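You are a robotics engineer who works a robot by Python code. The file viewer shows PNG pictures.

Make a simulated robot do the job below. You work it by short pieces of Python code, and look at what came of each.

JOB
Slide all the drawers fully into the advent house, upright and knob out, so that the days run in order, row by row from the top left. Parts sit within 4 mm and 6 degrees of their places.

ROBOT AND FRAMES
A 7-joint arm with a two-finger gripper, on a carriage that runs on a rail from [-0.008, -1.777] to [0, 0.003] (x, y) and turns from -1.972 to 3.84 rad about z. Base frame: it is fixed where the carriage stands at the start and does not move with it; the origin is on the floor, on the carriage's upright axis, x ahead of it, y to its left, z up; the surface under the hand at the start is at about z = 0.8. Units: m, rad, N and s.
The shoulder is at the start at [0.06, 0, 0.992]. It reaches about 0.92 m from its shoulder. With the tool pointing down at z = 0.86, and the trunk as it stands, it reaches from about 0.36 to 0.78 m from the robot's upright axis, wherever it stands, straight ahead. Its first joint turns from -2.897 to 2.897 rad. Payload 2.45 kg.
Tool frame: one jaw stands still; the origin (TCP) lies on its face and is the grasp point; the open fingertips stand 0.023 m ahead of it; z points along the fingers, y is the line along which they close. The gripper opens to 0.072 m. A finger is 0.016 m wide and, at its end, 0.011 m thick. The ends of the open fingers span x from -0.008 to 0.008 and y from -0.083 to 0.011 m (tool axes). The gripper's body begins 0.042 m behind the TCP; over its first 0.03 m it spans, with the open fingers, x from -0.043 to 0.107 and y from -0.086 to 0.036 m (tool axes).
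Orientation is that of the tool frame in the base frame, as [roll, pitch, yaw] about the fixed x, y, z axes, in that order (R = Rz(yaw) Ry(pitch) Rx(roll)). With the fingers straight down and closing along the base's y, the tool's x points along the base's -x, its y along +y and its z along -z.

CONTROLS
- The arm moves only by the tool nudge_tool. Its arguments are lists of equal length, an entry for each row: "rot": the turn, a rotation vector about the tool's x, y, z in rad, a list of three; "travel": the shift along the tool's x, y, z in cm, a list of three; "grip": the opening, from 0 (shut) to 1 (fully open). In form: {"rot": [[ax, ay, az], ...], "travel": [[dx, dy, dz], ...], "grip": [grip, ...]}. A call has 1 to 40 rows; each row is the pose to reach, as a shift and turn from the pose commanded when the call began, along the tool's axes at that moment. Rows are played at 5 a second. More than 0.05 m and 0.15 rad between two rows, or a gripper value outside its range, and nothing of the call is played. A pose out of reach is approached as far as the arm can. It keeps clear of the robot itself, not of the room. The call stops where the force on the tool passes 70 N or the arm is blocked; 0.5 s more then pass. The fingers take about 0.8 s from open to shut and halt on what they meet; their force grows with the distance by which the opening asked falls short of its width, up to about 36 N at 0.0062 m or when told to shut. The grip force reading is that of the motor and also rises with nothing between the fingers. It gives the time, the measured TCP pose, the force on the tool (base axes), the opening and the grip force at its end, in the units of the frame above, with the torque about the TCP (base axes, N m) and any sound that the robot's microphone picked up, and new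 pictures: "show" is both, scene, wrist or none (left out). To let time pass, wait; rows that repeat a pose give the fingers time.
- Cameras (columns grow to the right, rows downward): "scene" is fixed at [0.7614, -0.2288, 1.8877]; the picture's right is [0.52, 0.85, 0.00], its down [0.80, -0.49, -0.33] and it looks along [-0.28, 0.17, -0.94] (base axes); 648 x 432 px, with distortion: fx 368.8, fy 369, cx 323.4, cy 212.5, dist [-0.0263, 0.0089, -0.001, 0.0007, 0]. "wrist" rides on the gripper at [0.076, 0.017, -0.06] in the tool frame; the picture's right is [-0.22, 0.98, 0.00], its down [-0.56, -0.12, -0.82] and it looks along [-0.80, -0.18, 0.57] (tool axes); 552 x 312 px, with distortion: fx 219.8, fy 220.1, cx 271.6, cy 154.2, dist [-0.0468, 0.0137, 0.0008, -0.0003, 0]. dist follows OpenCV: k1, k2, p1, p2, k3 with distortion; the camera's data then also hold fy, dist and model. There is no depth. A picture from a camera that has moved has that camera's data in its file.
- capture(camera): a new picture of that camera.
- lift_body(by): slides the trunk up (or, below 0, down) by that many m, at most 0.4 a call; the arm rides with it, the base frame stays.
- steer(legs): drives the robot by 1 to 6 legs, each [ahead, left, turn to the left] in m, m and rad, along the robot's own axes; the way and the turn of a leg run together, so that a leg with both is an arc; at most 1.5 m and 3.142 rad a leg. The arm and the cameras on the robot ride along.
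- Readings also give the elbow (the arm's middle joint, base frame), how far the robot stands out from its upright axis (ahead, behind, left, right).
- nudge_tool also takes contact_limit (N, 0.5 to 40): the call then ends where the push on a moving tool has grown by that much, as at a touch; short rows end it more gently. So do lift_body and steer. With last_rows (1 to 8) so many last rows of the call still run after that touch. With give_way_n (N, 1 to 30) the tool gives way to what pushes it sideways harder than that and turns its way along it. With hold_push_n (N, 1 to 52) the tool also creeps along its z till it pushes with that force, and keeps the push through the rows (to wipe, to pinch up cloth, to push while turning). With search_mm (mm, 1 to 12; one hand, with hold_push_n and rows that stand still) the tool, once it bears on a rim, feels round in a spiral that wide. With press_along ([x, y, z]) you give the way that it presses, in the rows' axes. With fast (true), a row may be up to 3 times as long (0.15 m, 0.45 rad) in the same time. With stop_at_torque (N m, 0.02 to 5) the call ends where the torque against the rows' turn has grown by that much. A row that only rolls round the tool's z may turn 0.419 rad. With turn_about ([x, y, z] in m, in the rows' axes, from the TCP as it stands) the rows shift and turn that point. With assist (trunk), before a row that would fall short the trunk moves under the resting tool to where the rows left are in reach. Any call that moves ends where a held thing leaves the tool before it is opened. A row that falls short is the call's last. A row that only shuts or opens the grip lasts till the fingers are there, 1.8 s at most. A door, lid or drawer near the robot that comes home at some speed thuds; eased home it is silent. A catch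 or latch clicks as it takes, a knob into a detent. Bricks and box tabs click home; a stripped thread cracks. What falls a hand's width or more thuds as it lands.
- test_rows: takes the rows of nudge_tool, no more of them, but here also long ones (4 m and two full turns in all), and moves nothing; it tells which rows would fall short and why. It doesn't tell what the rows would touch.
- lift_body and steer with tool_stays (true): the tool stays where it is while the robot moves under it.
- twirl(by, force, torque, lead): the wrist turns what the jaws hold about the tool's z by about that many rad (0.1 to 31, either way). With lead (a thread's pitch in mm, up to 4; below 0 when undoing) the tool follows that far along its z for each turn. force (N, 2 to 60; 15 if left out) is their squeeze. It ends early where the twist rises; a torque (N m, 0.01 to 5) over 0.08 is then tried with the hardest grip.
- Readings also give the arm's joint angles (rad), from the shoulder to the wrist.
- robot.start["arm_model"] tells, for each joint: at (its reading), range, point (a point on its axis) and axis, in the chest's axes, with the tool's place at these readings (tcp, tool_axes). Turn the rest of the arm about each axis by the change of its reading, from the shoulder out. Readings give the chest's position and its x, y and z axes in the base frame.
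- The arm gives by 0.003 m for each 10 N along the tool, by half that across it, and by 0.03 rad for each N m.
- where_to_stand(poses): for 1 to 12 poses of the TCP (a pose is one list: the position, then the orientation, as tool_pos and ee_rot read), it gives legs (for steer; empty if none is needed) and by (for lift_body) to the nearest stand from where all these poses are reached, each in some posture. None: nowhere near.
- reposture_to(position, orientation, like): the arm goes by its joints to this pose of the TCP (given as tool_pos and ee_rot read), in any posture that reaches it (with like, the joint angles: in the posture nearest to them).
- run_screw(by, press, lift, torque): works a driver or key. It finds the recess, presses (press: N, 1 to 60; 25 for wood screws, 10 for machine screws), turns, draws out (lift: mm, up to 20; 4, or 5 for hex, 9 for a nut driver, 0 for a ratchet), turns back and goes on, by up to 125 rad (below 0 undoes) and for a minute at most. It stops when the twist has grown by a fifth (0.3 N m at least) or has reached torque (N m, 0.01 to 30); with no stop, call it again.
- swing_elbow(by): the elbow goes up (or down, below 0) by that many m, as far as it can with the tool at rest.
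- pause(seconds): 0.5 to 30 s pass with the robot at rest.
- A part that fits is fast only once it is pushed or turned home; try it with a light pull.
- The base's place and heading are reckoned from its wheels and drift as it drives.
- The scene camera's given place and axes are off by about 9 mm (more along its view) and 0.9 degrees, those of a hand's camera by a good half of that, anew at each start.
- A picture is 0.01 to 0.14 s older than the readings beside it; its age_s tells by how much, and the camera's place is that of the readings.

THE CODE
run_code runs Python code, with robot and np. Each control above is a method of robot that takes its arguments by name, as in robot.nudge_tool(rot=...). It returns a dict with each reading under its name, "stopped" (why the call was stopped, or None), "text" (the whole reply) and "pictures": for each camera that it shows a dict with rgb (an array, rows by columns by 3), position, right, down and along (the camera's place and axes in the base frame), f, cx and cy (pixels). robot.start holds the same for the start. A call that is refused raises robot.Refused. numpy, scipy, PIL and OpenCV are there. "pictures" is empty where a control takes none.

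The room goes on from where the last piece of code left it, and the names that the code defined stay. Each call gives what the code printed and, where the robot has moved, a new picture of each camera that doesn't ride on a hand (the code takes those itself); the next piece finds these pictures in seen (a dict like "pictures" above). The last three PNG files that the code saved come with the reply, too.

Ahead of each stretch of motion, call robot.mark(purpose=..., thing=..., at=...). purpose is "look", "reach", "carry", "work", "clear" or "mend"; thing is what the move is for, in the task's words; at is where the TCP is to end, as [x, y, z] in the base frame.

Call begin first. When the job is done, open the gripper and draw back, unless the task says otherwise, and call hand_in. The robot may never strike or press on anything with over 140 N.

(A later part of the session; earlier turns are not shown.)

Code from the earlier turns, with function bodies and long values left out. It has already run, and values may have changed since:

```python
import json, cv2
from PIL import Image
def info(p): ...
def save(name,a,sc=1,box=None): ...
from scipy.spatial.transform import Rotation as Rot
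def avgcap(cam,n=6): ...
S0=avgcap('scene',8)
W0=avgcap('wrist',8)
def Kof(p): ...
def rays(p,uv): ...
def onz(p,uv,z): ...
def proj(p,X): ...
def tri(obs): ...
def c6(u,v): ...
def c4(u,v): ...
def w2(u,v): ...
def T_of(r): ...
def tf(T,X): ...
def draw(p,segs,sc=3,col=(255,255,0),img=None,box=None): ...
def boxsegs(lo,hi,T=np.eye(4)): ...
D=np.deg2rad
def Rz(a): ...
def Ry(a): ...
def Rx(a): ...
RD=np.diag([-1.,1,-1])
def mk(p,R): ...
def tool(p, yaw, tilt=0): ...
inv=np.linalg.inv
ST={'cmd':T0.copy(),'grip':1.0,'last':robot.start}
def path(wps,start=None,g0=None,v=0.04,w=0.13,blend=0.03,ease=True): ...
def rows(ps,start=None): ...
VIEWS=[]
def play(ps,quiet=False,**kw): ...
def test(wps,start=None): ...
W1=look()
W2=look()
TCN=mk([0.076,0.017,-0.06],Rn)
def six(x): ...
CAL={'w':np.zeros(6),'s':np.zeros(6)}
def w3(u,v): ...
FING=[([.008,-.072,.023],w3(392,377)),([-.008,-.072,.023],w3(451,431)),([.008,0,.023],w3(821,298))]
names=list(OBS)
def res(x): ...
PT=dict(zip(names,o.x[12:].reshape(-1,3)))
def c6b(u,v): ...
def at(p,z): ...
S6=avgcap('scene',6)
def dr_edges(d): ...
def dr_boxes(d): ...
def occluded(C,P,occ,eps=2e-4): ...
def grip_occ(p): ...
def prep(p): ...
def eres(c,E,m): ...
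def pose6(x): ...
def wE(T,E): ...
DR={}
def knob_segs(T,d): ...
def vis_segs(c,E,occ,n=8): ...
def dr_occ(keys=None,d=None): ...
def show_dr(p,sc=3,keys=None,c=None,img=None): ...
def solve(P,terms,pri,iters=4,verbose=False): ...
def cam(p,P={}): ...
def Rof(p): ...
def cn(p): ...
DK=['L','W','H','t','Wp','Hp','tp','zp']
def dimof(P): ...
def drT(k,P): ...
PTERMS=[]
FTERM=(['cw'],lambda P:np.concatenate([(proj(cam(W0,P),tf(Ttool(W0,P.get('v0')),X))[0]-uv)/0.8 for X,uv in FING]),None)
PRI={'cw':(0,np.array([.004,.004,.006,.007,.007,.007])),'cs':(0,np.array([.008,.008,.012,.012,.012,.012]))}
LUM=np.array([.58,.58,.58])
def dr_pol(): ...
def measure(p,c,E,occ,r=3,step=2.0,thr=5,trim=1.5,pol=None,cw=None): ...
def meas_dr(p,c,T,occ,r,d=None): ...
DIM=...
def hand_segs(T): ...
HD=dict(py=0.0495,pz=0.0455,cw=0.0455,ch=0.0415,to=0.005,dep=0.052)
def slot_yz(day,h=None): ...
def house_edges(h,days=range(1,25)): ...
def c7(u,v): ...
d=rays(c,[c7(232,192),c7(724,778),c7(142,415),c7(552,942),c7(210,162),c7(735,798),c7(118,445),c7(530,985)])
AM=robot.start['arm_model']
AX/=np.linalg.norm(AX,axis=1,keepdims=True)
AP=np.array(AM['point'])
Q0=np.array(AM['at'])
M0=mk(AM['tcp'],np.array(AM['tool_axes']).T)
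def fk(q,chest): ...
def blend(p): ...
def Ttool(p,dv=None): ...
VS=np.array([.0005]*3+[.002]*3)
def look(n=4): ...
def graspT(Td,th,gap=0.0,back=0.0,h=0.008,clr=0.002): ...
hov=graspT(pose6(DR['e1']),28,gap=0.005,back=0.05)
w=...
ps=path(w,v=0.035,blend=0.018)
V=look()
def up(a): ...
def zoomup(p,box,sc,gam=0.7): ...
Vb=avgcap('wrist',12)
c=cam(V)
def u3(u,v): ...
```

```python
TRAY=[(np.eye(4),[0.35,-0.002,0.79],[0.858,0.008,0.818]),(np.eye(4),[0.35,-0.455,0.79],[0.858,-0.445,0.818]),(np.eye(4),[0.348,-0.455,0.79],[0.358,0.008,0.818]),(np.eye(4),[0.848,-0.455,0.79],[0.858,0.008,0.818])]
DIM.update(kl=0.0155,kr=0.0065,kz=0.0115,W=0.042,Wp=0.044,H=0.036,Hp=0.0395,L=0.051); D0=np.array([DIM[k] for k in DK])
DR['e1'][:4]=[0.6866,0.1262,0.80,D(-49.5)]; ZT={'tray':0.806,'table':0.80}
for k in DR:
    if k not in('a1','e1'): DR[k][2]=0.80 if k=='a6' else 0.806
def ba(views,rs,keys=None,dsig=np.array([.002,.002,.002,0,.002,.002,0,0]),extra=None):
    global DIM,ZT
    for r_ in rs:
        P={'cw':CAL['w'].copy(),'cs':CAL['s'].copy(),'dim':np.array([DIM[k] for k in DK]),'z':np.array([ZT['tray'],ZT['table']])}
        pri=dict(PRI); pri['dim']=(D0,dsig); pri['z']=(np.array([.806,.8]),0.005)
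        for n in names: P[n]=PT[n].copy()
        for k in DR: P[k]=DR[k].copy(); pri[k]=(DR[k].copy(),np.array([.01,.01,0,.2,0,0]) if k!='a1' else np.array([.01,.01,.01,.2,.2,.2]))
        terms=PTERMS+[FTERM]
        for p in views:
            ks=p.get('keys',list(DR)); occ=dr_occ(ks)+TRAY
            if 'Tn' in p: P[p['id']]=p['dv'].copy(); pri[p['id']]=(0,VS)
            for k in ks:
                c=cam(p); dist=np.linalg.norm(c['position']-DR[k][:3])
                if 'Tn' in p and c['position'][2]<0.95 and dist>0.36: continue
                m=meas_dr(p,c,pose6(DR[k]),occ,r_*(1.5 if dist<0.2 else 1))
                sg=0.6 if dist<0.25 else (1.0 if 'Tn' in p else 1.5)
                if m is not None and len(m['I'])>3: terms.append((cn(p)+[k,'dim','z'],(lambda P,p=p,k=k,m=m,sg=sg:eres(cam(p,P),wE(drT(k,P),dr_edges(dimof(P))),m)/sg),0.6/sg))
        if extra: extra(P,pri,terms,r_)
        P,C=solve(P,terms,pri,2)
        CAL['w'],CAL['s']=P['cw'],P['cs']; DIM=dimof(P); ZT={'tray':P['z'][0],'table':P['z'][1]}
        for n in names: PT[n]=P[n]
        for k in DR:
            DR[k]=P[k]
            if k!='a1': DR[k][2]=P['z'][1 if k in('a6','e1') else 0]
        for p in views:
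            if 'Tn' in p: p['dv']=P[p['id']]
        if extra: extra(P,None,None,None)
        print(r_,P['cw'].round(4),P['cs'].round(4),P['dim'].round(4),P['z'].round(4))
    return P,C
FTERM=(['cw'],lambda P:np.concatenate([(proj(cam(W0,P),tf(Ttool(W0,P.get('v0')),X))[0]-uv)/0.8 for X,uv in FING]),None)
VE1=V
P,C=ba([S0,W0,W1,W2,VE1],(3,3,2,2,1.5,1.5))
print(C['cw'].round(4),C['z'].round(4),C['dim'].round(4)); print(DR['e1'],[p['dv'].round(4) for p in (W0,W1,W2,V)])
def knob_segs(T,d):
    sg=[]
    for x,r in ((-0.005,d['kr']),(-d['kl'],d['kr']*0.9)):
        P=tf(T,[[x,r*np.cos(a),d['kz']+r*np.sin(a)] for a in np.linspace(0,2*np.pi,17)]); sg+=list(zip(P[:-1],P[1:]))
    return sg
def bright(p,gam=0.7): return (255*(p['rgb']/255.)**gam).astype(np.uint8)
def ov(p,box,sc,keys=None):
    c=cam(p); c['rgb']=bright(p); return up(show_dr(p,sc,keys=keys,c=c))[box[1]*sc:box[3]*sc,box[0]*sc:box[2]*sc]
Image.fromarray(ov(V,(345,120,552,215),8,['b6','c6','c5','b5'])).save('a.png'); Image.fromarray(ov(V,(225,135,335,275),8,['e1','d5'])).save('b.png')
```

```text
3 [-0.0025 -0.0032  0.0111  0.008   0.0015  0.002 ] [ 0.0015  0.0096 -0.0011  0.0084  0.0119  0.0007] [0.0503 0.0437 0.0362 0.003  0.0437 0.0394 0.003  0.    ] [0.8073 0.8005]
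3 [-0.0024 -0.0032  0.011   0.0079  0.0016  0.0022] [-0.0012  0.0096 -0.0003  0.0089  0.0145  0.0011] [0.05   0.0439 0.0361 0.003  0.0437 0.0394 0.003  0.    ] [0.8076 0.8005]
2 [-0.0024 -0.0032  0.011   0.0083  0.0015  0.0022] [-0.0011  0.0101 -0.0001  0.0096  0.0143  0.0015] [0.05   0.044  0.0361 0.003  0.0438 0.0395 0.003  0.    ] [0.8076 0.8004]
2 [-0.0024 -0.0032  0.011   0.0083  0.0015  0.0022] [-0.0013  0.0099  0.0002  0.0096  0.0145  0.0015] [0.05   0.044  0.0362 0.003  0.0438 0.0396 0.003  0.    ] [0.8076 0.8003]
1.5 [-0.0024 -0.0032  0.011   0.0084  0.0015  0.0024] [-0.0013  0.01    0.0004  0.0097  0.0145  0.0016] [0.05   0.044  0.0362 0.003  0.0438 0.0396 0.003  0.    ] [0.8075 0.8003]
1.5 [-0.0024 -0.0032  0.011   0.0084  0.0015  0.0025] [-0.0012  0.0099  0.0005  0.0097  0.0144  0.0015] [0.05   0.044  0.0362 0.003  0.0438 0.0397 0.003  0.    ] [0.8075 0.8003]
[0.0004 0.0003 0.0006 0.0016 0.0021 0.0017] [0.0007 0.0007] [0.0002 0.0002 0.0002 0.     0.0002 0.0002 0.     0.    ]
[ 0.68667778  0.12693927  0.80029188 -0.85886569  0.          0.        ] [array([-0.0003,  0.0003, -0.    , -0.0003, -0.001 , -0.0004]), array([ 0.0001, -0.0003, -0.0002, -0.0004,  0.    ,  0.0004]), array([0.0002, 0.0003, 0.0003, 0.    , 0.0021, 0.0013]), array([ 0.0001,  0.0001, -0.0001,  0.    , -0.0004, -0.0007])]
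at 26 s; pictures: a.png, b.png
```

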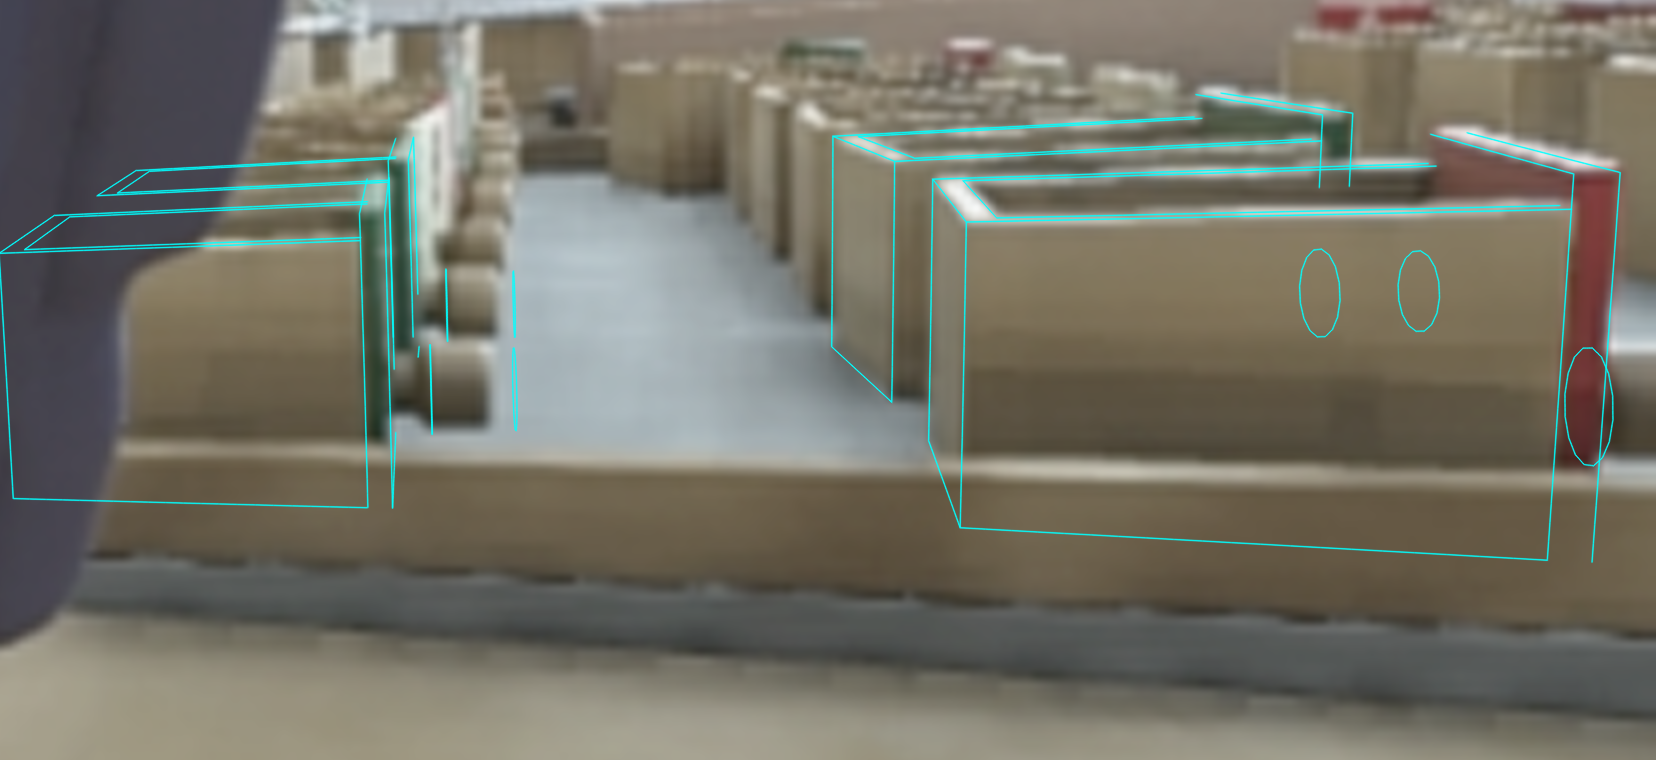

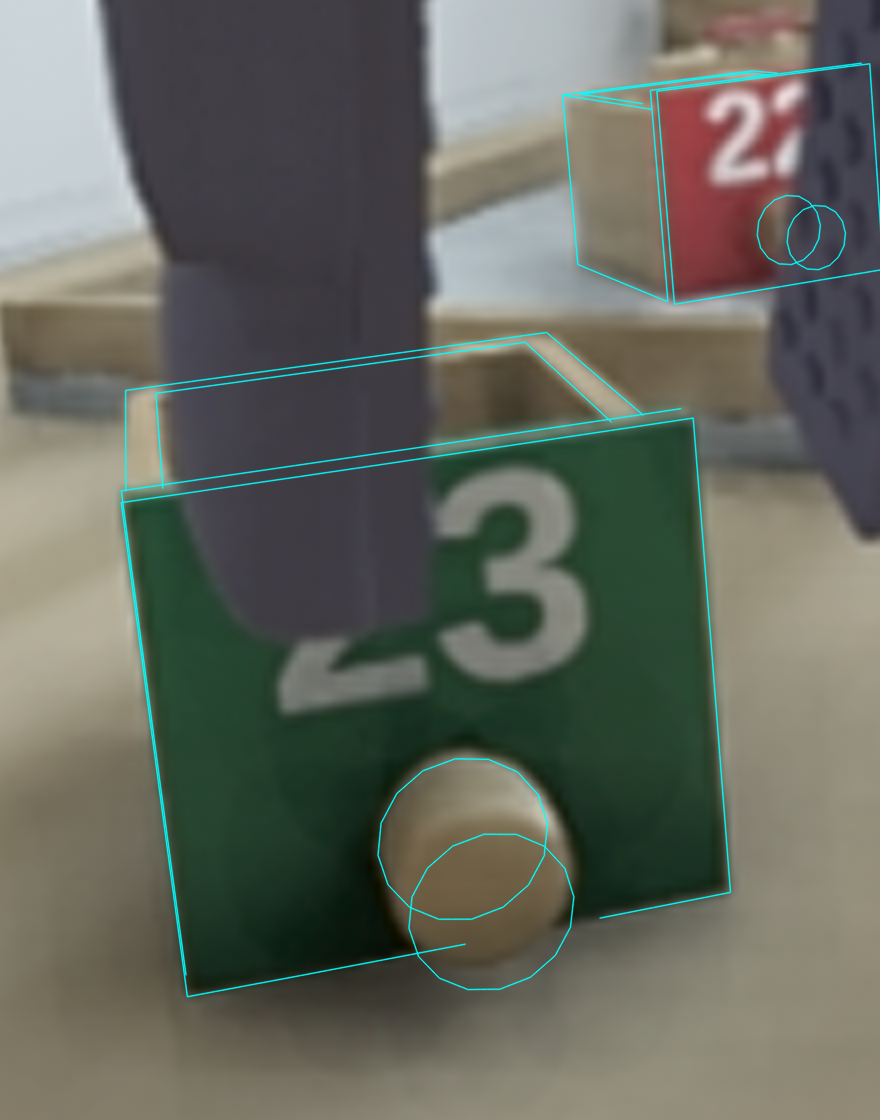

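```python
DIM.update(kl=0.0125,kr=0.0065,kz=0.012)
HP=np.array([0.531,0.298,0.838,np.pi/2,0,0])
def house_dist(P):
    L=tf(inv(pose6(HP)),P); top=0.257-np.abs(L[:,1])*0.42
    d=np.c_[np.maximum(np.maximum(-0.005-L[:,0],L[:,0]-0.06),0),np.maximum(np.abs(L[:,1])-0.165,0),np.maximum((L[:,2]-top)*0.92,0)]
    return np.linalg.norm(d,axis=1)
def clearance(r=None):
    r=r or ST['last']; ch=np.array(r['chest position']); T,Ts=fk(r['joint angles'],ch)
    sh=ch+[.06,0,0]; el=tf(Ts[2],AP[3])[0]; wr=tf(Ts[4],AP[5])[0]
    return dict(elbow=el.round(3),wrist=wr.round(3),upper=(house_dist(np.linspace(sh,el,20)).min()-.06).round(3),fore=(house_dist(np.linspace(el,wr,20)).min()-.05).round(3),wr=(house_dist(wr[None]).min()-.07).round(3))
print(clearance())
def G(w): return w/0.0722
Td=pose6(DR['e1']); th=28
play(path([(graspT(Td,th,gap=0.004,back=0.012,clr=0.003),G(0.023)),(graspT(Td,th,gap=0.002,clr=0.0025),G(0.021))],v=0.014,blend=0.007))
V=look(); Image.fromarray(ov(V,(205,105,355,245),7,['e1'])).save('a.png')
print((inv(Td)@Ttool(V))[:3,3],(inv(Td)@graspT(Td,th,gap=0.002,clr=0.0025))[:3,3]); print(clearance())
```

```text
{'elbow': array([0.339, 0.202, 1.211]), 'wrist': array([0.608, 0.226, 1.027]), 'upper': np.float64(0.144), 'fore': np.float64(0.017), 'wr': np.float64(-0.003)}
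t 27.8 pos [0.6795, 0.1504, 0.8286] err mm [-0.3  2.5  0. ] deg [-0.12  0.04 -0.17] F [0.3, -0.3, 0.6] w 0.0209 gf 0.2 q [-0.634, 1.002, -0.471, 1.435, -0.305, 0.698, 1.171]   []
[-0.02246055  0.00986898  0.0285394 ] [-0.02036143  0.0085      0.02830779]
{'elbow': array([0.361, 0.2  , 1.182]), 'wrist': array([0.623, 0.215, 0.989]), 'upper': np.float64(0.114), 'fore': np.float64(0.028), 'wr': np.float64(0.008)}
at 28 s; pictures: scene, a.png
```

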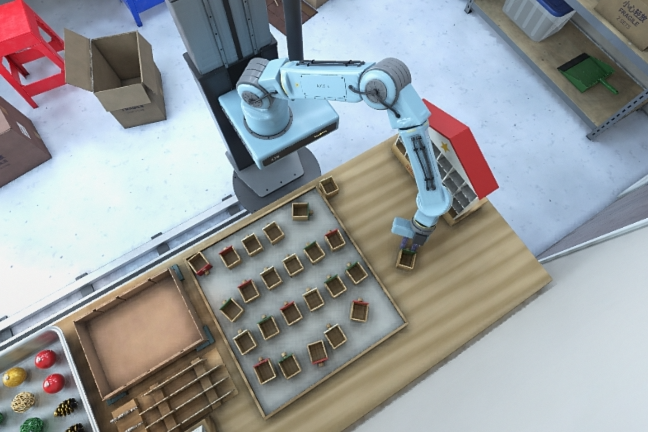

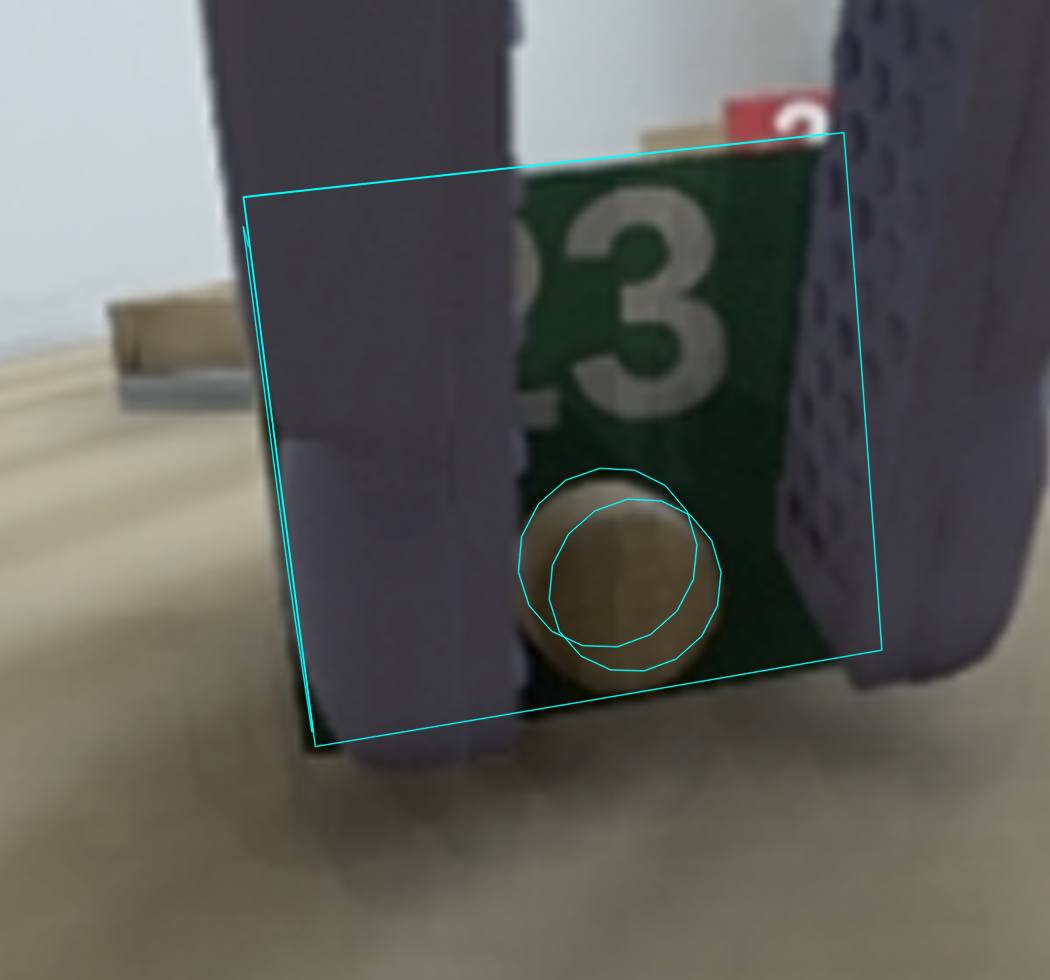

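```python
Tg=graspT(Td,th,gap=0.0007,clr=0.0025)
Tm=Tg.copy(); Tm[:3,3]=0.3*ST['cmd'][:3,3]+0.7*Tg[:3,3]
r=play([(Tm,G(0.0205)),(Tg,G(0.0165)),(Tg,G(0.006))])
V=look(); print((inv(Td)@Ttool(V))[:3,3],(inv(Td)@Tg)[:3,3],r['moment'])
Image.fromarray(ov(V,(205,105,355,245),7,['e1'])).save('a.png')
```

```text
t 29.1 pos [0.6785, 0.1461, 0.8293] err mm [-0.3 -1.   0.7] deg [-0.01 -0.02  0.04] F [-0.3, -0.6, 0.0] w 0.0111 gf 31.1 q [-0.63, 0.998, -0.473, 1.443, -0.304, 0.689, 1.173]   []
[-0.019815    0.00619876  0.02903291] [-0.02036143  0.0072      0.02830779] [-0.04, 0.0, 0.01]
at 29 s; pictures: scene, a.png
```

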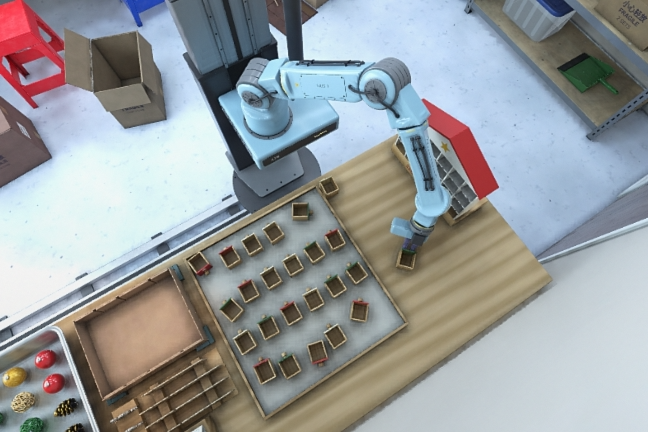

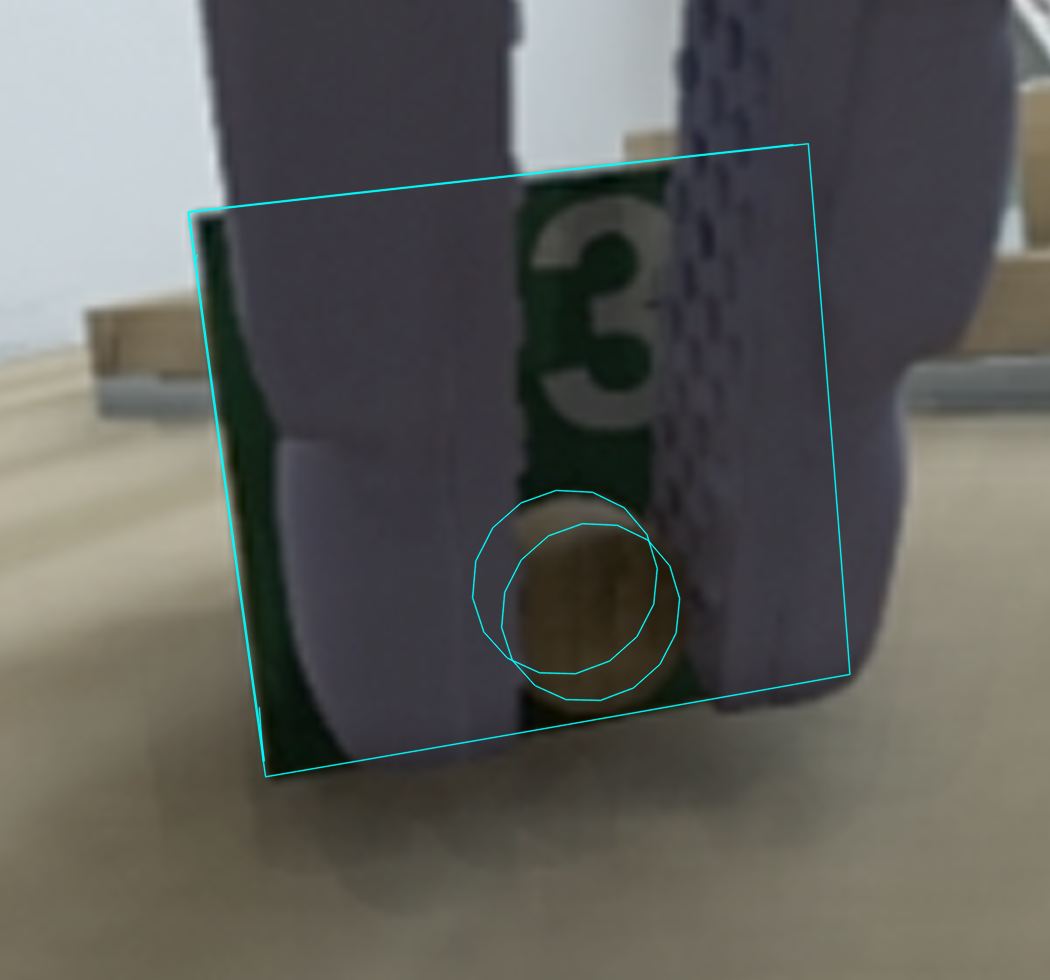

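```python
HH=inv(Ttool(V))@Td
def slotT(day,x,dz=0.0008,dy=0,hp=None):
    y,z=slot_yz(day); return pose6(HP if hp is None else hp)@mk([x,y+dy,z+dz],np.eye(3))
def TT(Tdr): return Tdr@inv(HH)
robot.mark(purpose='carry',thing='drawer 23',at=TT(slotT(23,0))[:3,3].round(4).tolist())
g=G(0.006)
w=[(TT(pose6([0.688,0.122,0.83,DR['e1'][3]+0.1,0,0])),g),(TT(pose6([0.645,0.14,0.85,D(20),0,0])),g),(TT(slotT(23,-0.12,0.004)),g),(TT(slotT(23,-0.08)),g)]
test(w)
play(path(w,v=0.03,w=0.14,blend=0.012)); V=look(); VH1=V; print(clearance())
S=avgcap('scene',4)
def show_house(p,sc=3,days=range(1,25),P={},held=None,gam=0.8):
    c=cam(p,P); c['rgb']=bright(p,gam); E,_=house_edges(HD,days); a=draw(c,wE(pose6(HP),E),sc,col=(255,0,255))
    if held is not None: a=draw(c,wE(held,dr_edges(DIM)[:4]),sc,col=(0,255,255),img=a)
    return up(a) if 'Tn' in p else a
Image.fromarray(show_house(V,held=Ttool(V)@HH)).save('a.png'); Image.fromarray(zoomup(V,(0,0,552,312),3,0.8)).save('b.png')
```

```text
every row is in reach
t 33.6 pos [0.6003, 0.197, 0.8688] err mm [ 1.2 -1.2  1. ] deg [ 0.04 -0.2  -0.17] F [-0.9, 0.0, 0.2] w 0.0111 gf 36.2 q [0.417, 1.091, 1.075, 1.658, -0.885, 0.827, -1.051]   []
{'elbow': array([ 0.412, -0.119,  1.163]), 'wrist': array([0.602, 0.111, 1.03 ]), 'upper': np.float64(0.328), 'fore': np.float64(0.132), 'wr': np.float64(0.112)}
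at 34 s; pictures: scene, a.png, b.png
```

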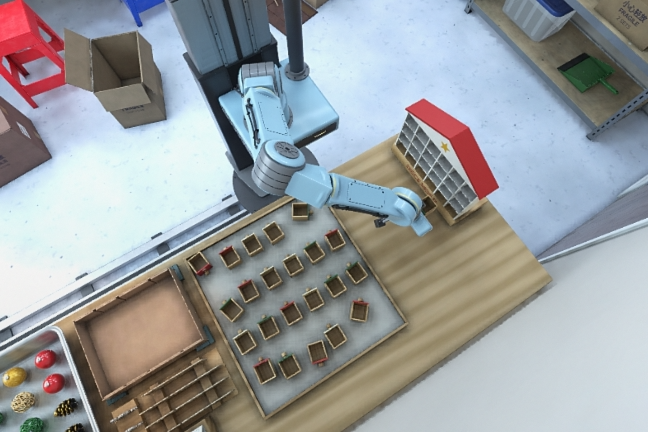

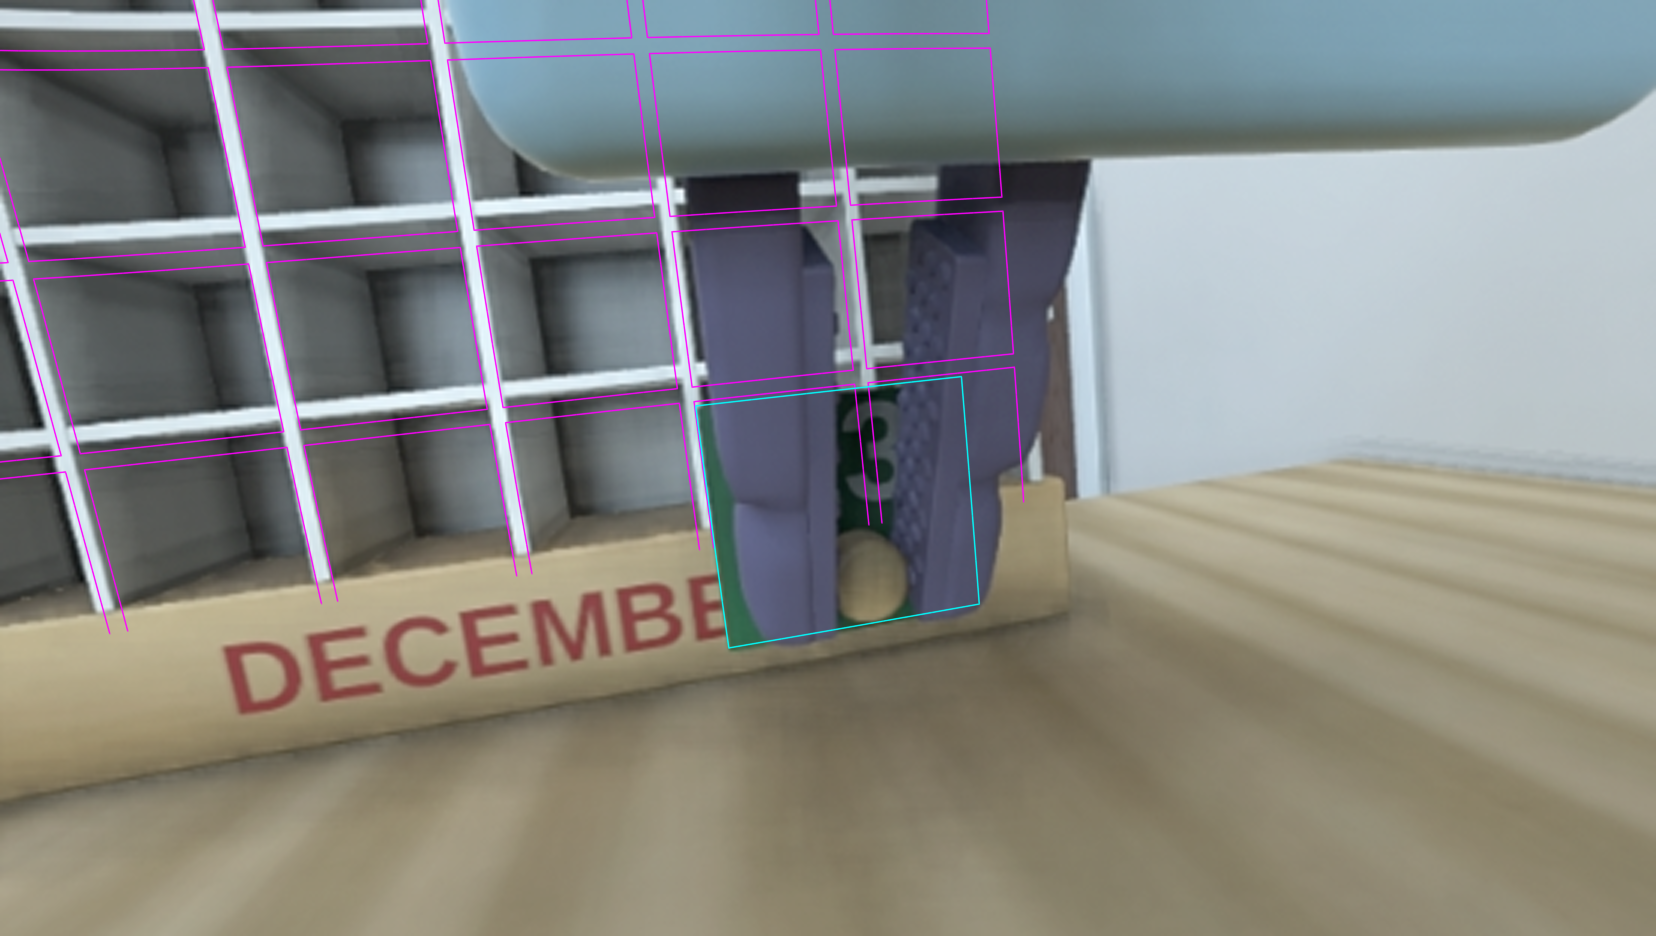

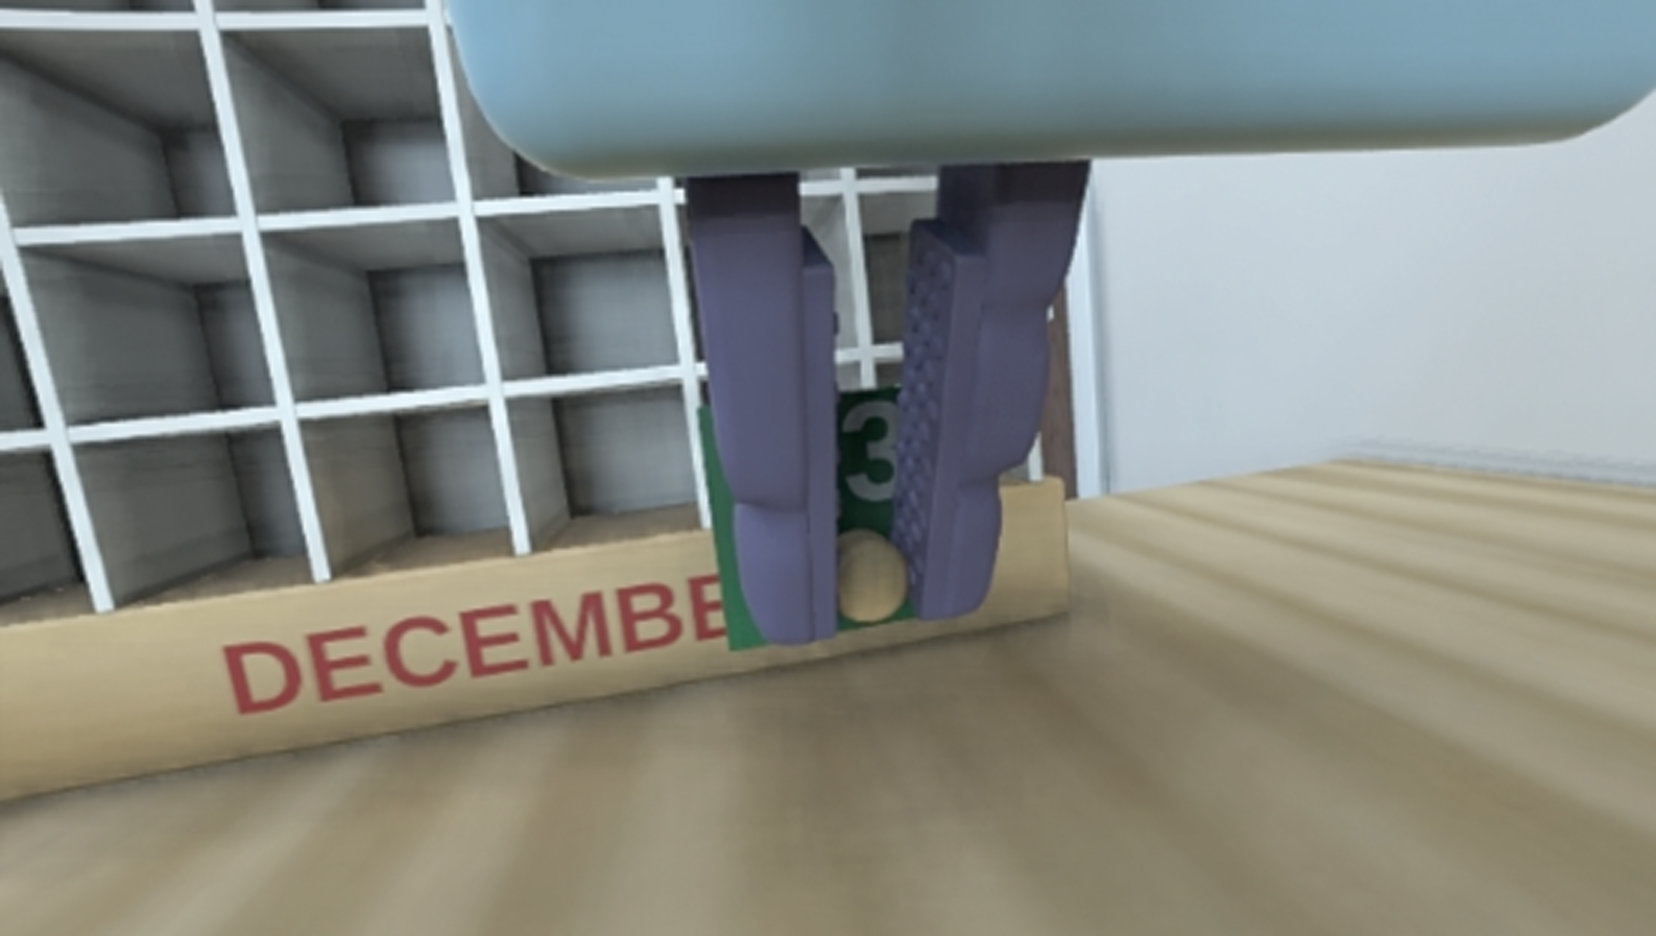

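```python
HD.update(xb=0.0,bw=0.158); HK=['py','pz','cw','ch','xb','bw']
HP[2]=0.845; HD.update(pz=0.0455,py=0.05,cw=0.046,ch=0.0415)
def house_edges(h,days=range(1,25),zb=-0.045):
    E=[];pol=[]
    for d in days:
        y,z=slot_yz(d,h); a,b,t=y-h['cw']/2,y+h['cw']/2,z+h['ch']
        E+=[([0,a,z],[0,a,t]),([0,b,z],[0,b,t]),([0,a,t],[0,b,t])]; pol+=[[0,-1,0],[0,1,0],[0,0,1]]
        x=0 if d<=18 else h['xb']
        E+=[([x,a,z],[x,b,z])]; pol+=[[0,0,-1]]
    x,b=h['xb'],h['bw']
    for y0,y1 in((-b+.004,0),(0,b-.004)): E+=[([x,y0,zb],[x,y1,zb])]; pol+=[[0,0,1]]
    return np.array(E,float),np.array(pol,float)
def hof(P): return dict(HD,**dict(zip(HK,P['hd']))) if 'hd' in P else HD
def hE(P,days):
    hp=P.get('hp',HP); return wE(pose6(hp),house_edges(hof(P),days,ZT['table']-hp[2])[0])
def held_occ(Td,m=0.0015): return [(Td,[-0.0005,-DIM['W']/2-m,-m],[DIM['L'],DIM['W']/2+m,DIM['Hp']+m])]
def house_term(p,days,occ,r,sg=0.5,P0={}):
    E,pol=house_edges(HD,days); m=measure(p,cam(p,P0),hE(P0,days),occ,r=r,step=3,trim=2.5,pol=pol@pose6(HP)[:3,:3].T,cw=np.array([LUM]*len(E)),thr=8)
    if m is None: return None,None
    return (cn(p)+['hp','hd'],(lambda P:eres(cam(p,P),hE(P,days),m)/sg),0.5/sg),m
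ALL=list(range(1,25)); SH=S
def show_house(p,sc=3,days=ALL,P={},held=None,gam=0.8):
    c=cam(p,P); c['rgb']=bright(p,gam); a=draw(c,hE(P,days),sc,col=(255,0,255))
    if held is not None: a=draw(c,wE(held,dr_edges(DIM)[:4]),sc,col=(0,255,255),img=a)
    return up(a) if 'Tn' in p else a
for r_ in (5,3,2,1.5,1.5):
    P={'hp':HP.copy(),'hd':np.array([HD[k] for k in HK]),V['id']:V['dv'].copy()}
    pri={'hp':(HP.copy(),np.array([.01,.01,.01,.1,.003,.003])),'hd':(P['hd'].copy(),np.array([.002]*5+[0])),V['id']:(0,VS)}
    t1,m=house_term(V,ALL,held_occ(Ttool(V)@HH),r_); t2,m2=house_term(S6,ALL,[],min(r_,2),sg=3)
    P,C=solve(P,[t1,t2],pri,3); HP=P['hp']; HD=hof(P); V['dv']=P[V['id']]
    print(HP.round(4),P['hd'].round(5),V['dv'].round(4),np.median(np.abs(t1[1](P)*.5)).round(2),len(m['I']))
Image.fromarray(show_house(V,held=Ttool(V)@HH)).save('a.png'); Image.fromarray(show_house(S6,7)[85*7:235*7,375*7:515*7]).save('b.png')
```

```text
[5.3190e-01 2.9660e-01 8.4370e-01 1.5773e+00 2.0000e-04 7.0000e-04] [0.05004 0.04595 0.04623 0.04223 0.00018 0.158  ] [ 0.0002  0.0001  0.0001  0.0004  0.0002 -0.0004] 0.1 699
[5.3200e-01 2.9660e-01 8.4360e-01 1.5774e+00 1.0000e-04 1.0000e-03] [5.003e-02 4.592e-02 4.622e-02 4.222e-02 1.300e-04 1.580e-01] [ 0.0002  0.0001  0.0002  0.0003  0.0004 -0.0004] 0.1 718
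[5.3200e-01 2.9660e-01 8.4360e-01 1.5774e+00 1.0000e-04 1.1000e-03] [5.003e-02 4.593e-02 4.622e-02 4.222e-02 1.400e-04 1.580e-01] [ 0.0002  0.0001  0.0002  0.0002  0.0004 -0.0003] 0.1 727
[5.3200e-01 2.9660e-01 8.4360e-01 1.5774e+00 1.0000e-04 1.1000e-03] [5.002e-02 4.592e-02 4.622e-02 4.221e-02 1.500e-04 1.580e-01] [ 0.0002  0.      0.0002  0.0002  0.0004 -0.0003] 0.1 730
[5.3200e-01 2.9660e-01 8.4360e-01 1.5774e+00 1.0000e-04 1.1000e-03] [5.002e-02 4.592e-02 4.622e-02 4.221e-02 1.500e-04 1.580e-01] [ 0.0002  0.      0.0002  0.0002  0.0004 -0.0003] 0.1 730
at 34 s; pictures: a.png, b.png
```

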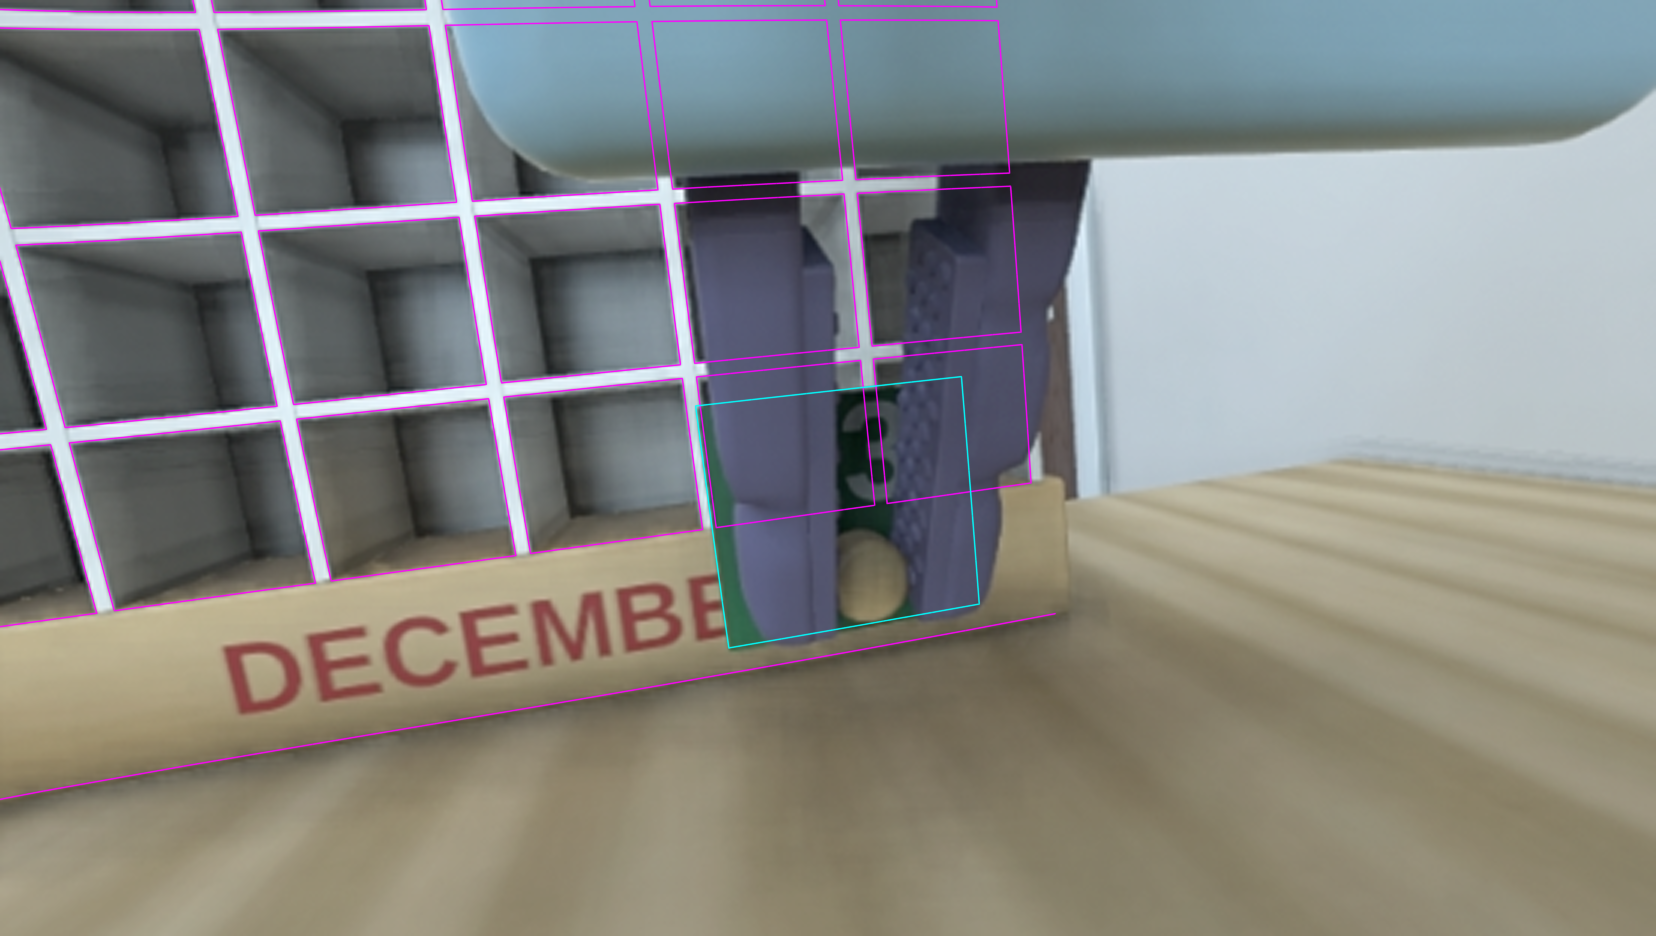

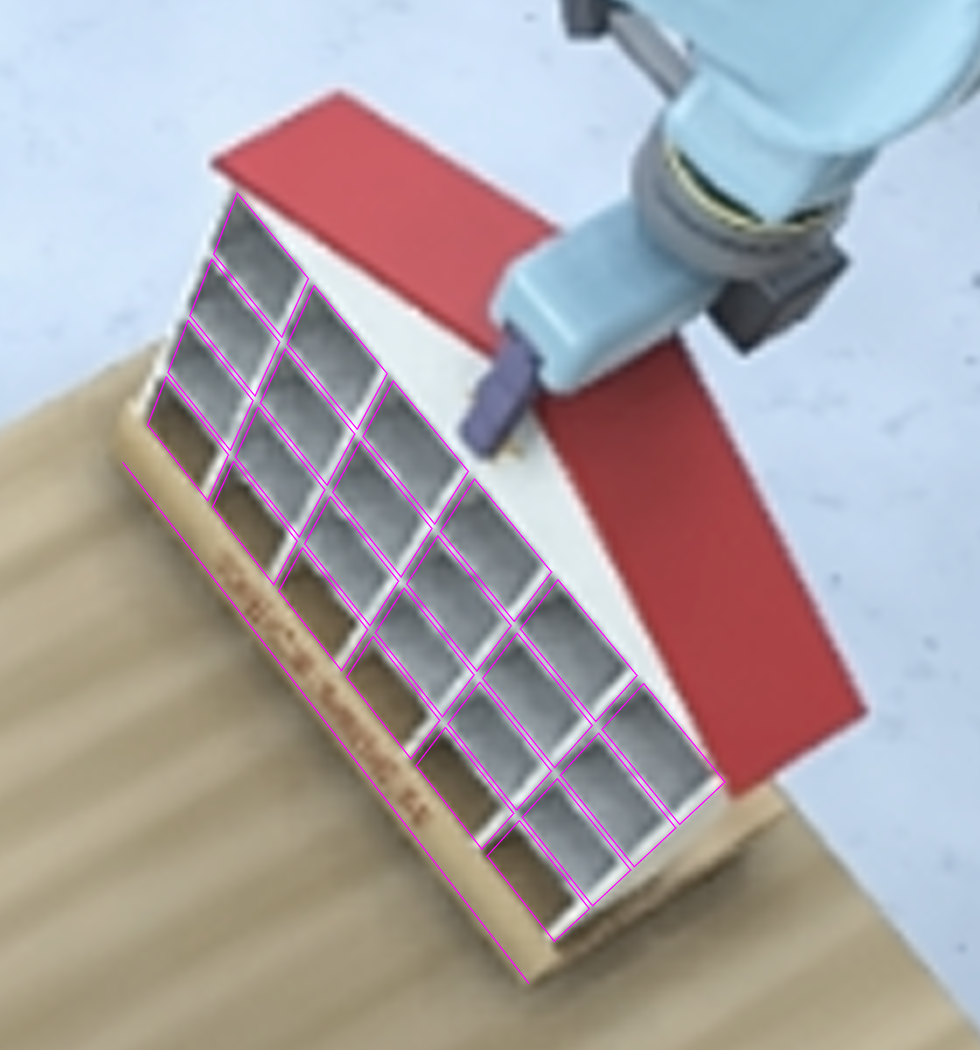

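```python
def fit_held(p,H0,verbose=True):
    P={'h':np.zeros(6)}; pri={'h':(0,np.array([.001,.001,.001,.004,.004,.015]))}; c=cam(p); Tt=Ttool(p); E=dr_edges(DIM)[:4]
    for r_ in (3,2,1.5):
        Td=Tt@H0@pose6(P['h']); m=measure(p,c,wE(Td,E),[(Td,*dr_boxes(DIM)[2])],r=r_,step=1.5,thr=6)
        fn=lambda P:eres(c,wE(Tt@H0@pose6(P['h']),E),m)/0.5
        P,C=solve(P,[(['h'],fn,0.8)],pri,2)
    if verbose: print('held d',(P['h'][:3]*1e3).round(2),np.rad2deg(P['h'][3:]).round(2),'n',np.bincount(m['I'],minlength=4),'res',np.median(np.abs(fn(P)*.5)).round(2))
    return H0@pose6(P['h'])
HH=fit_held(V,HH)
def in_slot(day,Td):
    A=inv(slotT(day,0,0))@Td; return np.r_[A[:3,3]*1e3,Rot.from_matrix(A[:3,:3]).as_euler('ZYX',degrees=True),(A@[DIM['L'],0,0,1])[1:3]*1e3].round(2)
print('x y z yaw pitch roll rear_y rear_z',in_slot(23,Ttool(V)@HH))
ST['cmd']=Ttool(V)
play(path([(TT(slotT(23,-0.066,0.0028)),g),(TT(slotT(23,-0.055,0.0028)),g)],v=0.012,blend=0.005)); V=look(); VH2=V
for r_ in (3,2,1.5):
    P={'hp':HP.copy(),'hd':np.array([HD[k] for k in HK]),V['id']:V['dv'].copy(),VH1['id']:VH1['dv'].copy()}
    pri={'hp':(HP.copy(),np.array([.01,.01,.01,.1,.003,.003])),'hd':(P['hd'].copy(),np.array([.002]*5+[0])),V['id']:(0,VS),VH1['id']:(0,VS)}
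    ts=[house_term(q,ALL,held_occ(Ttool(q)@HH),r_)[0] for q in (VH1,VH2)]+[house_term(S6,ALL,[],min(r_,2),sg=3)[0]]
    P,C=solve(P,ts,pri,3); HP=P['hp']; HD=hof(P); V['dv']=P[V['id']]; VH1['dv']=P[VH1['id']]
print(HP.round(4),P['hd'].round(5),V['dv'].round(4),VH1['dv'].round(4))
fit_held(V,HH); print(in_slot(23,Ttool(V)@HH))
Image.fromarray(show_house(V,held=Ttool(V)@HH)).save('a.png')
S=avgcap('scene',6); c=cam(S); a=draw(c,wE(Ttool(V)@HH,dr_edges(DIM)),12,col=(0,255,255))
Image.fromarray(np.hstack([a[175*12:235*12,400*12:460*12],cv2.resize(S['rgb'][175:235,400:460],None,fx=12,fy=12,interpolation=cv2.INTER_CUBIC)])).save('b.png')
```

```text
held d [-0.01  0.01 -0.36] [-0.   -0.    0.11] n [ 5  0  0 19] res 0.08
x y z yaw pitch roll rear_y rear_z [-8.042e+01  8.200e-01 -4.430e+00 -3.000e-01 -1.200e-01 -5.000e-02
  5.600e-01 -4.330e+00]
t 34.8 pos [0.6015, 0.2229, 0.8748] err mm [ 0.2  0.7 -0.9] deg [-0.2   0.25  0.14] F [0.2, 0.3, 0.3] w 0.0111 gf 36.5 q [0.358, 1.084, 1.068, 1.627, -0.878, 0.84, -1.026]   []
[5.315e-01 2.975e-01 8.438e-01 1.577e+00 6.000e-04 2.200e-03] [5.014e-02 4.604e-02 4.635e-02 4.228e-02 1.000e-05 1.580e-01] [ 0.0005 -0.0004  0.      0.0005 -0.0008 -0.0014] [-0.0002  0.0004  0.0002 -0.0004  0.0011  0.0009]
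held d [-0.    0.02 -0.04] [-0.   -0.   -0.41] n [ 6  0  0 19] res 0.15
[-5.566e+01 -5.000e-01  1.570e+00 -3.000e-02  1.200e-01  5.000e-02
 -5.200e-01  1.460e+00]
at 35 s; pictures: scene, a.png, b.png
```

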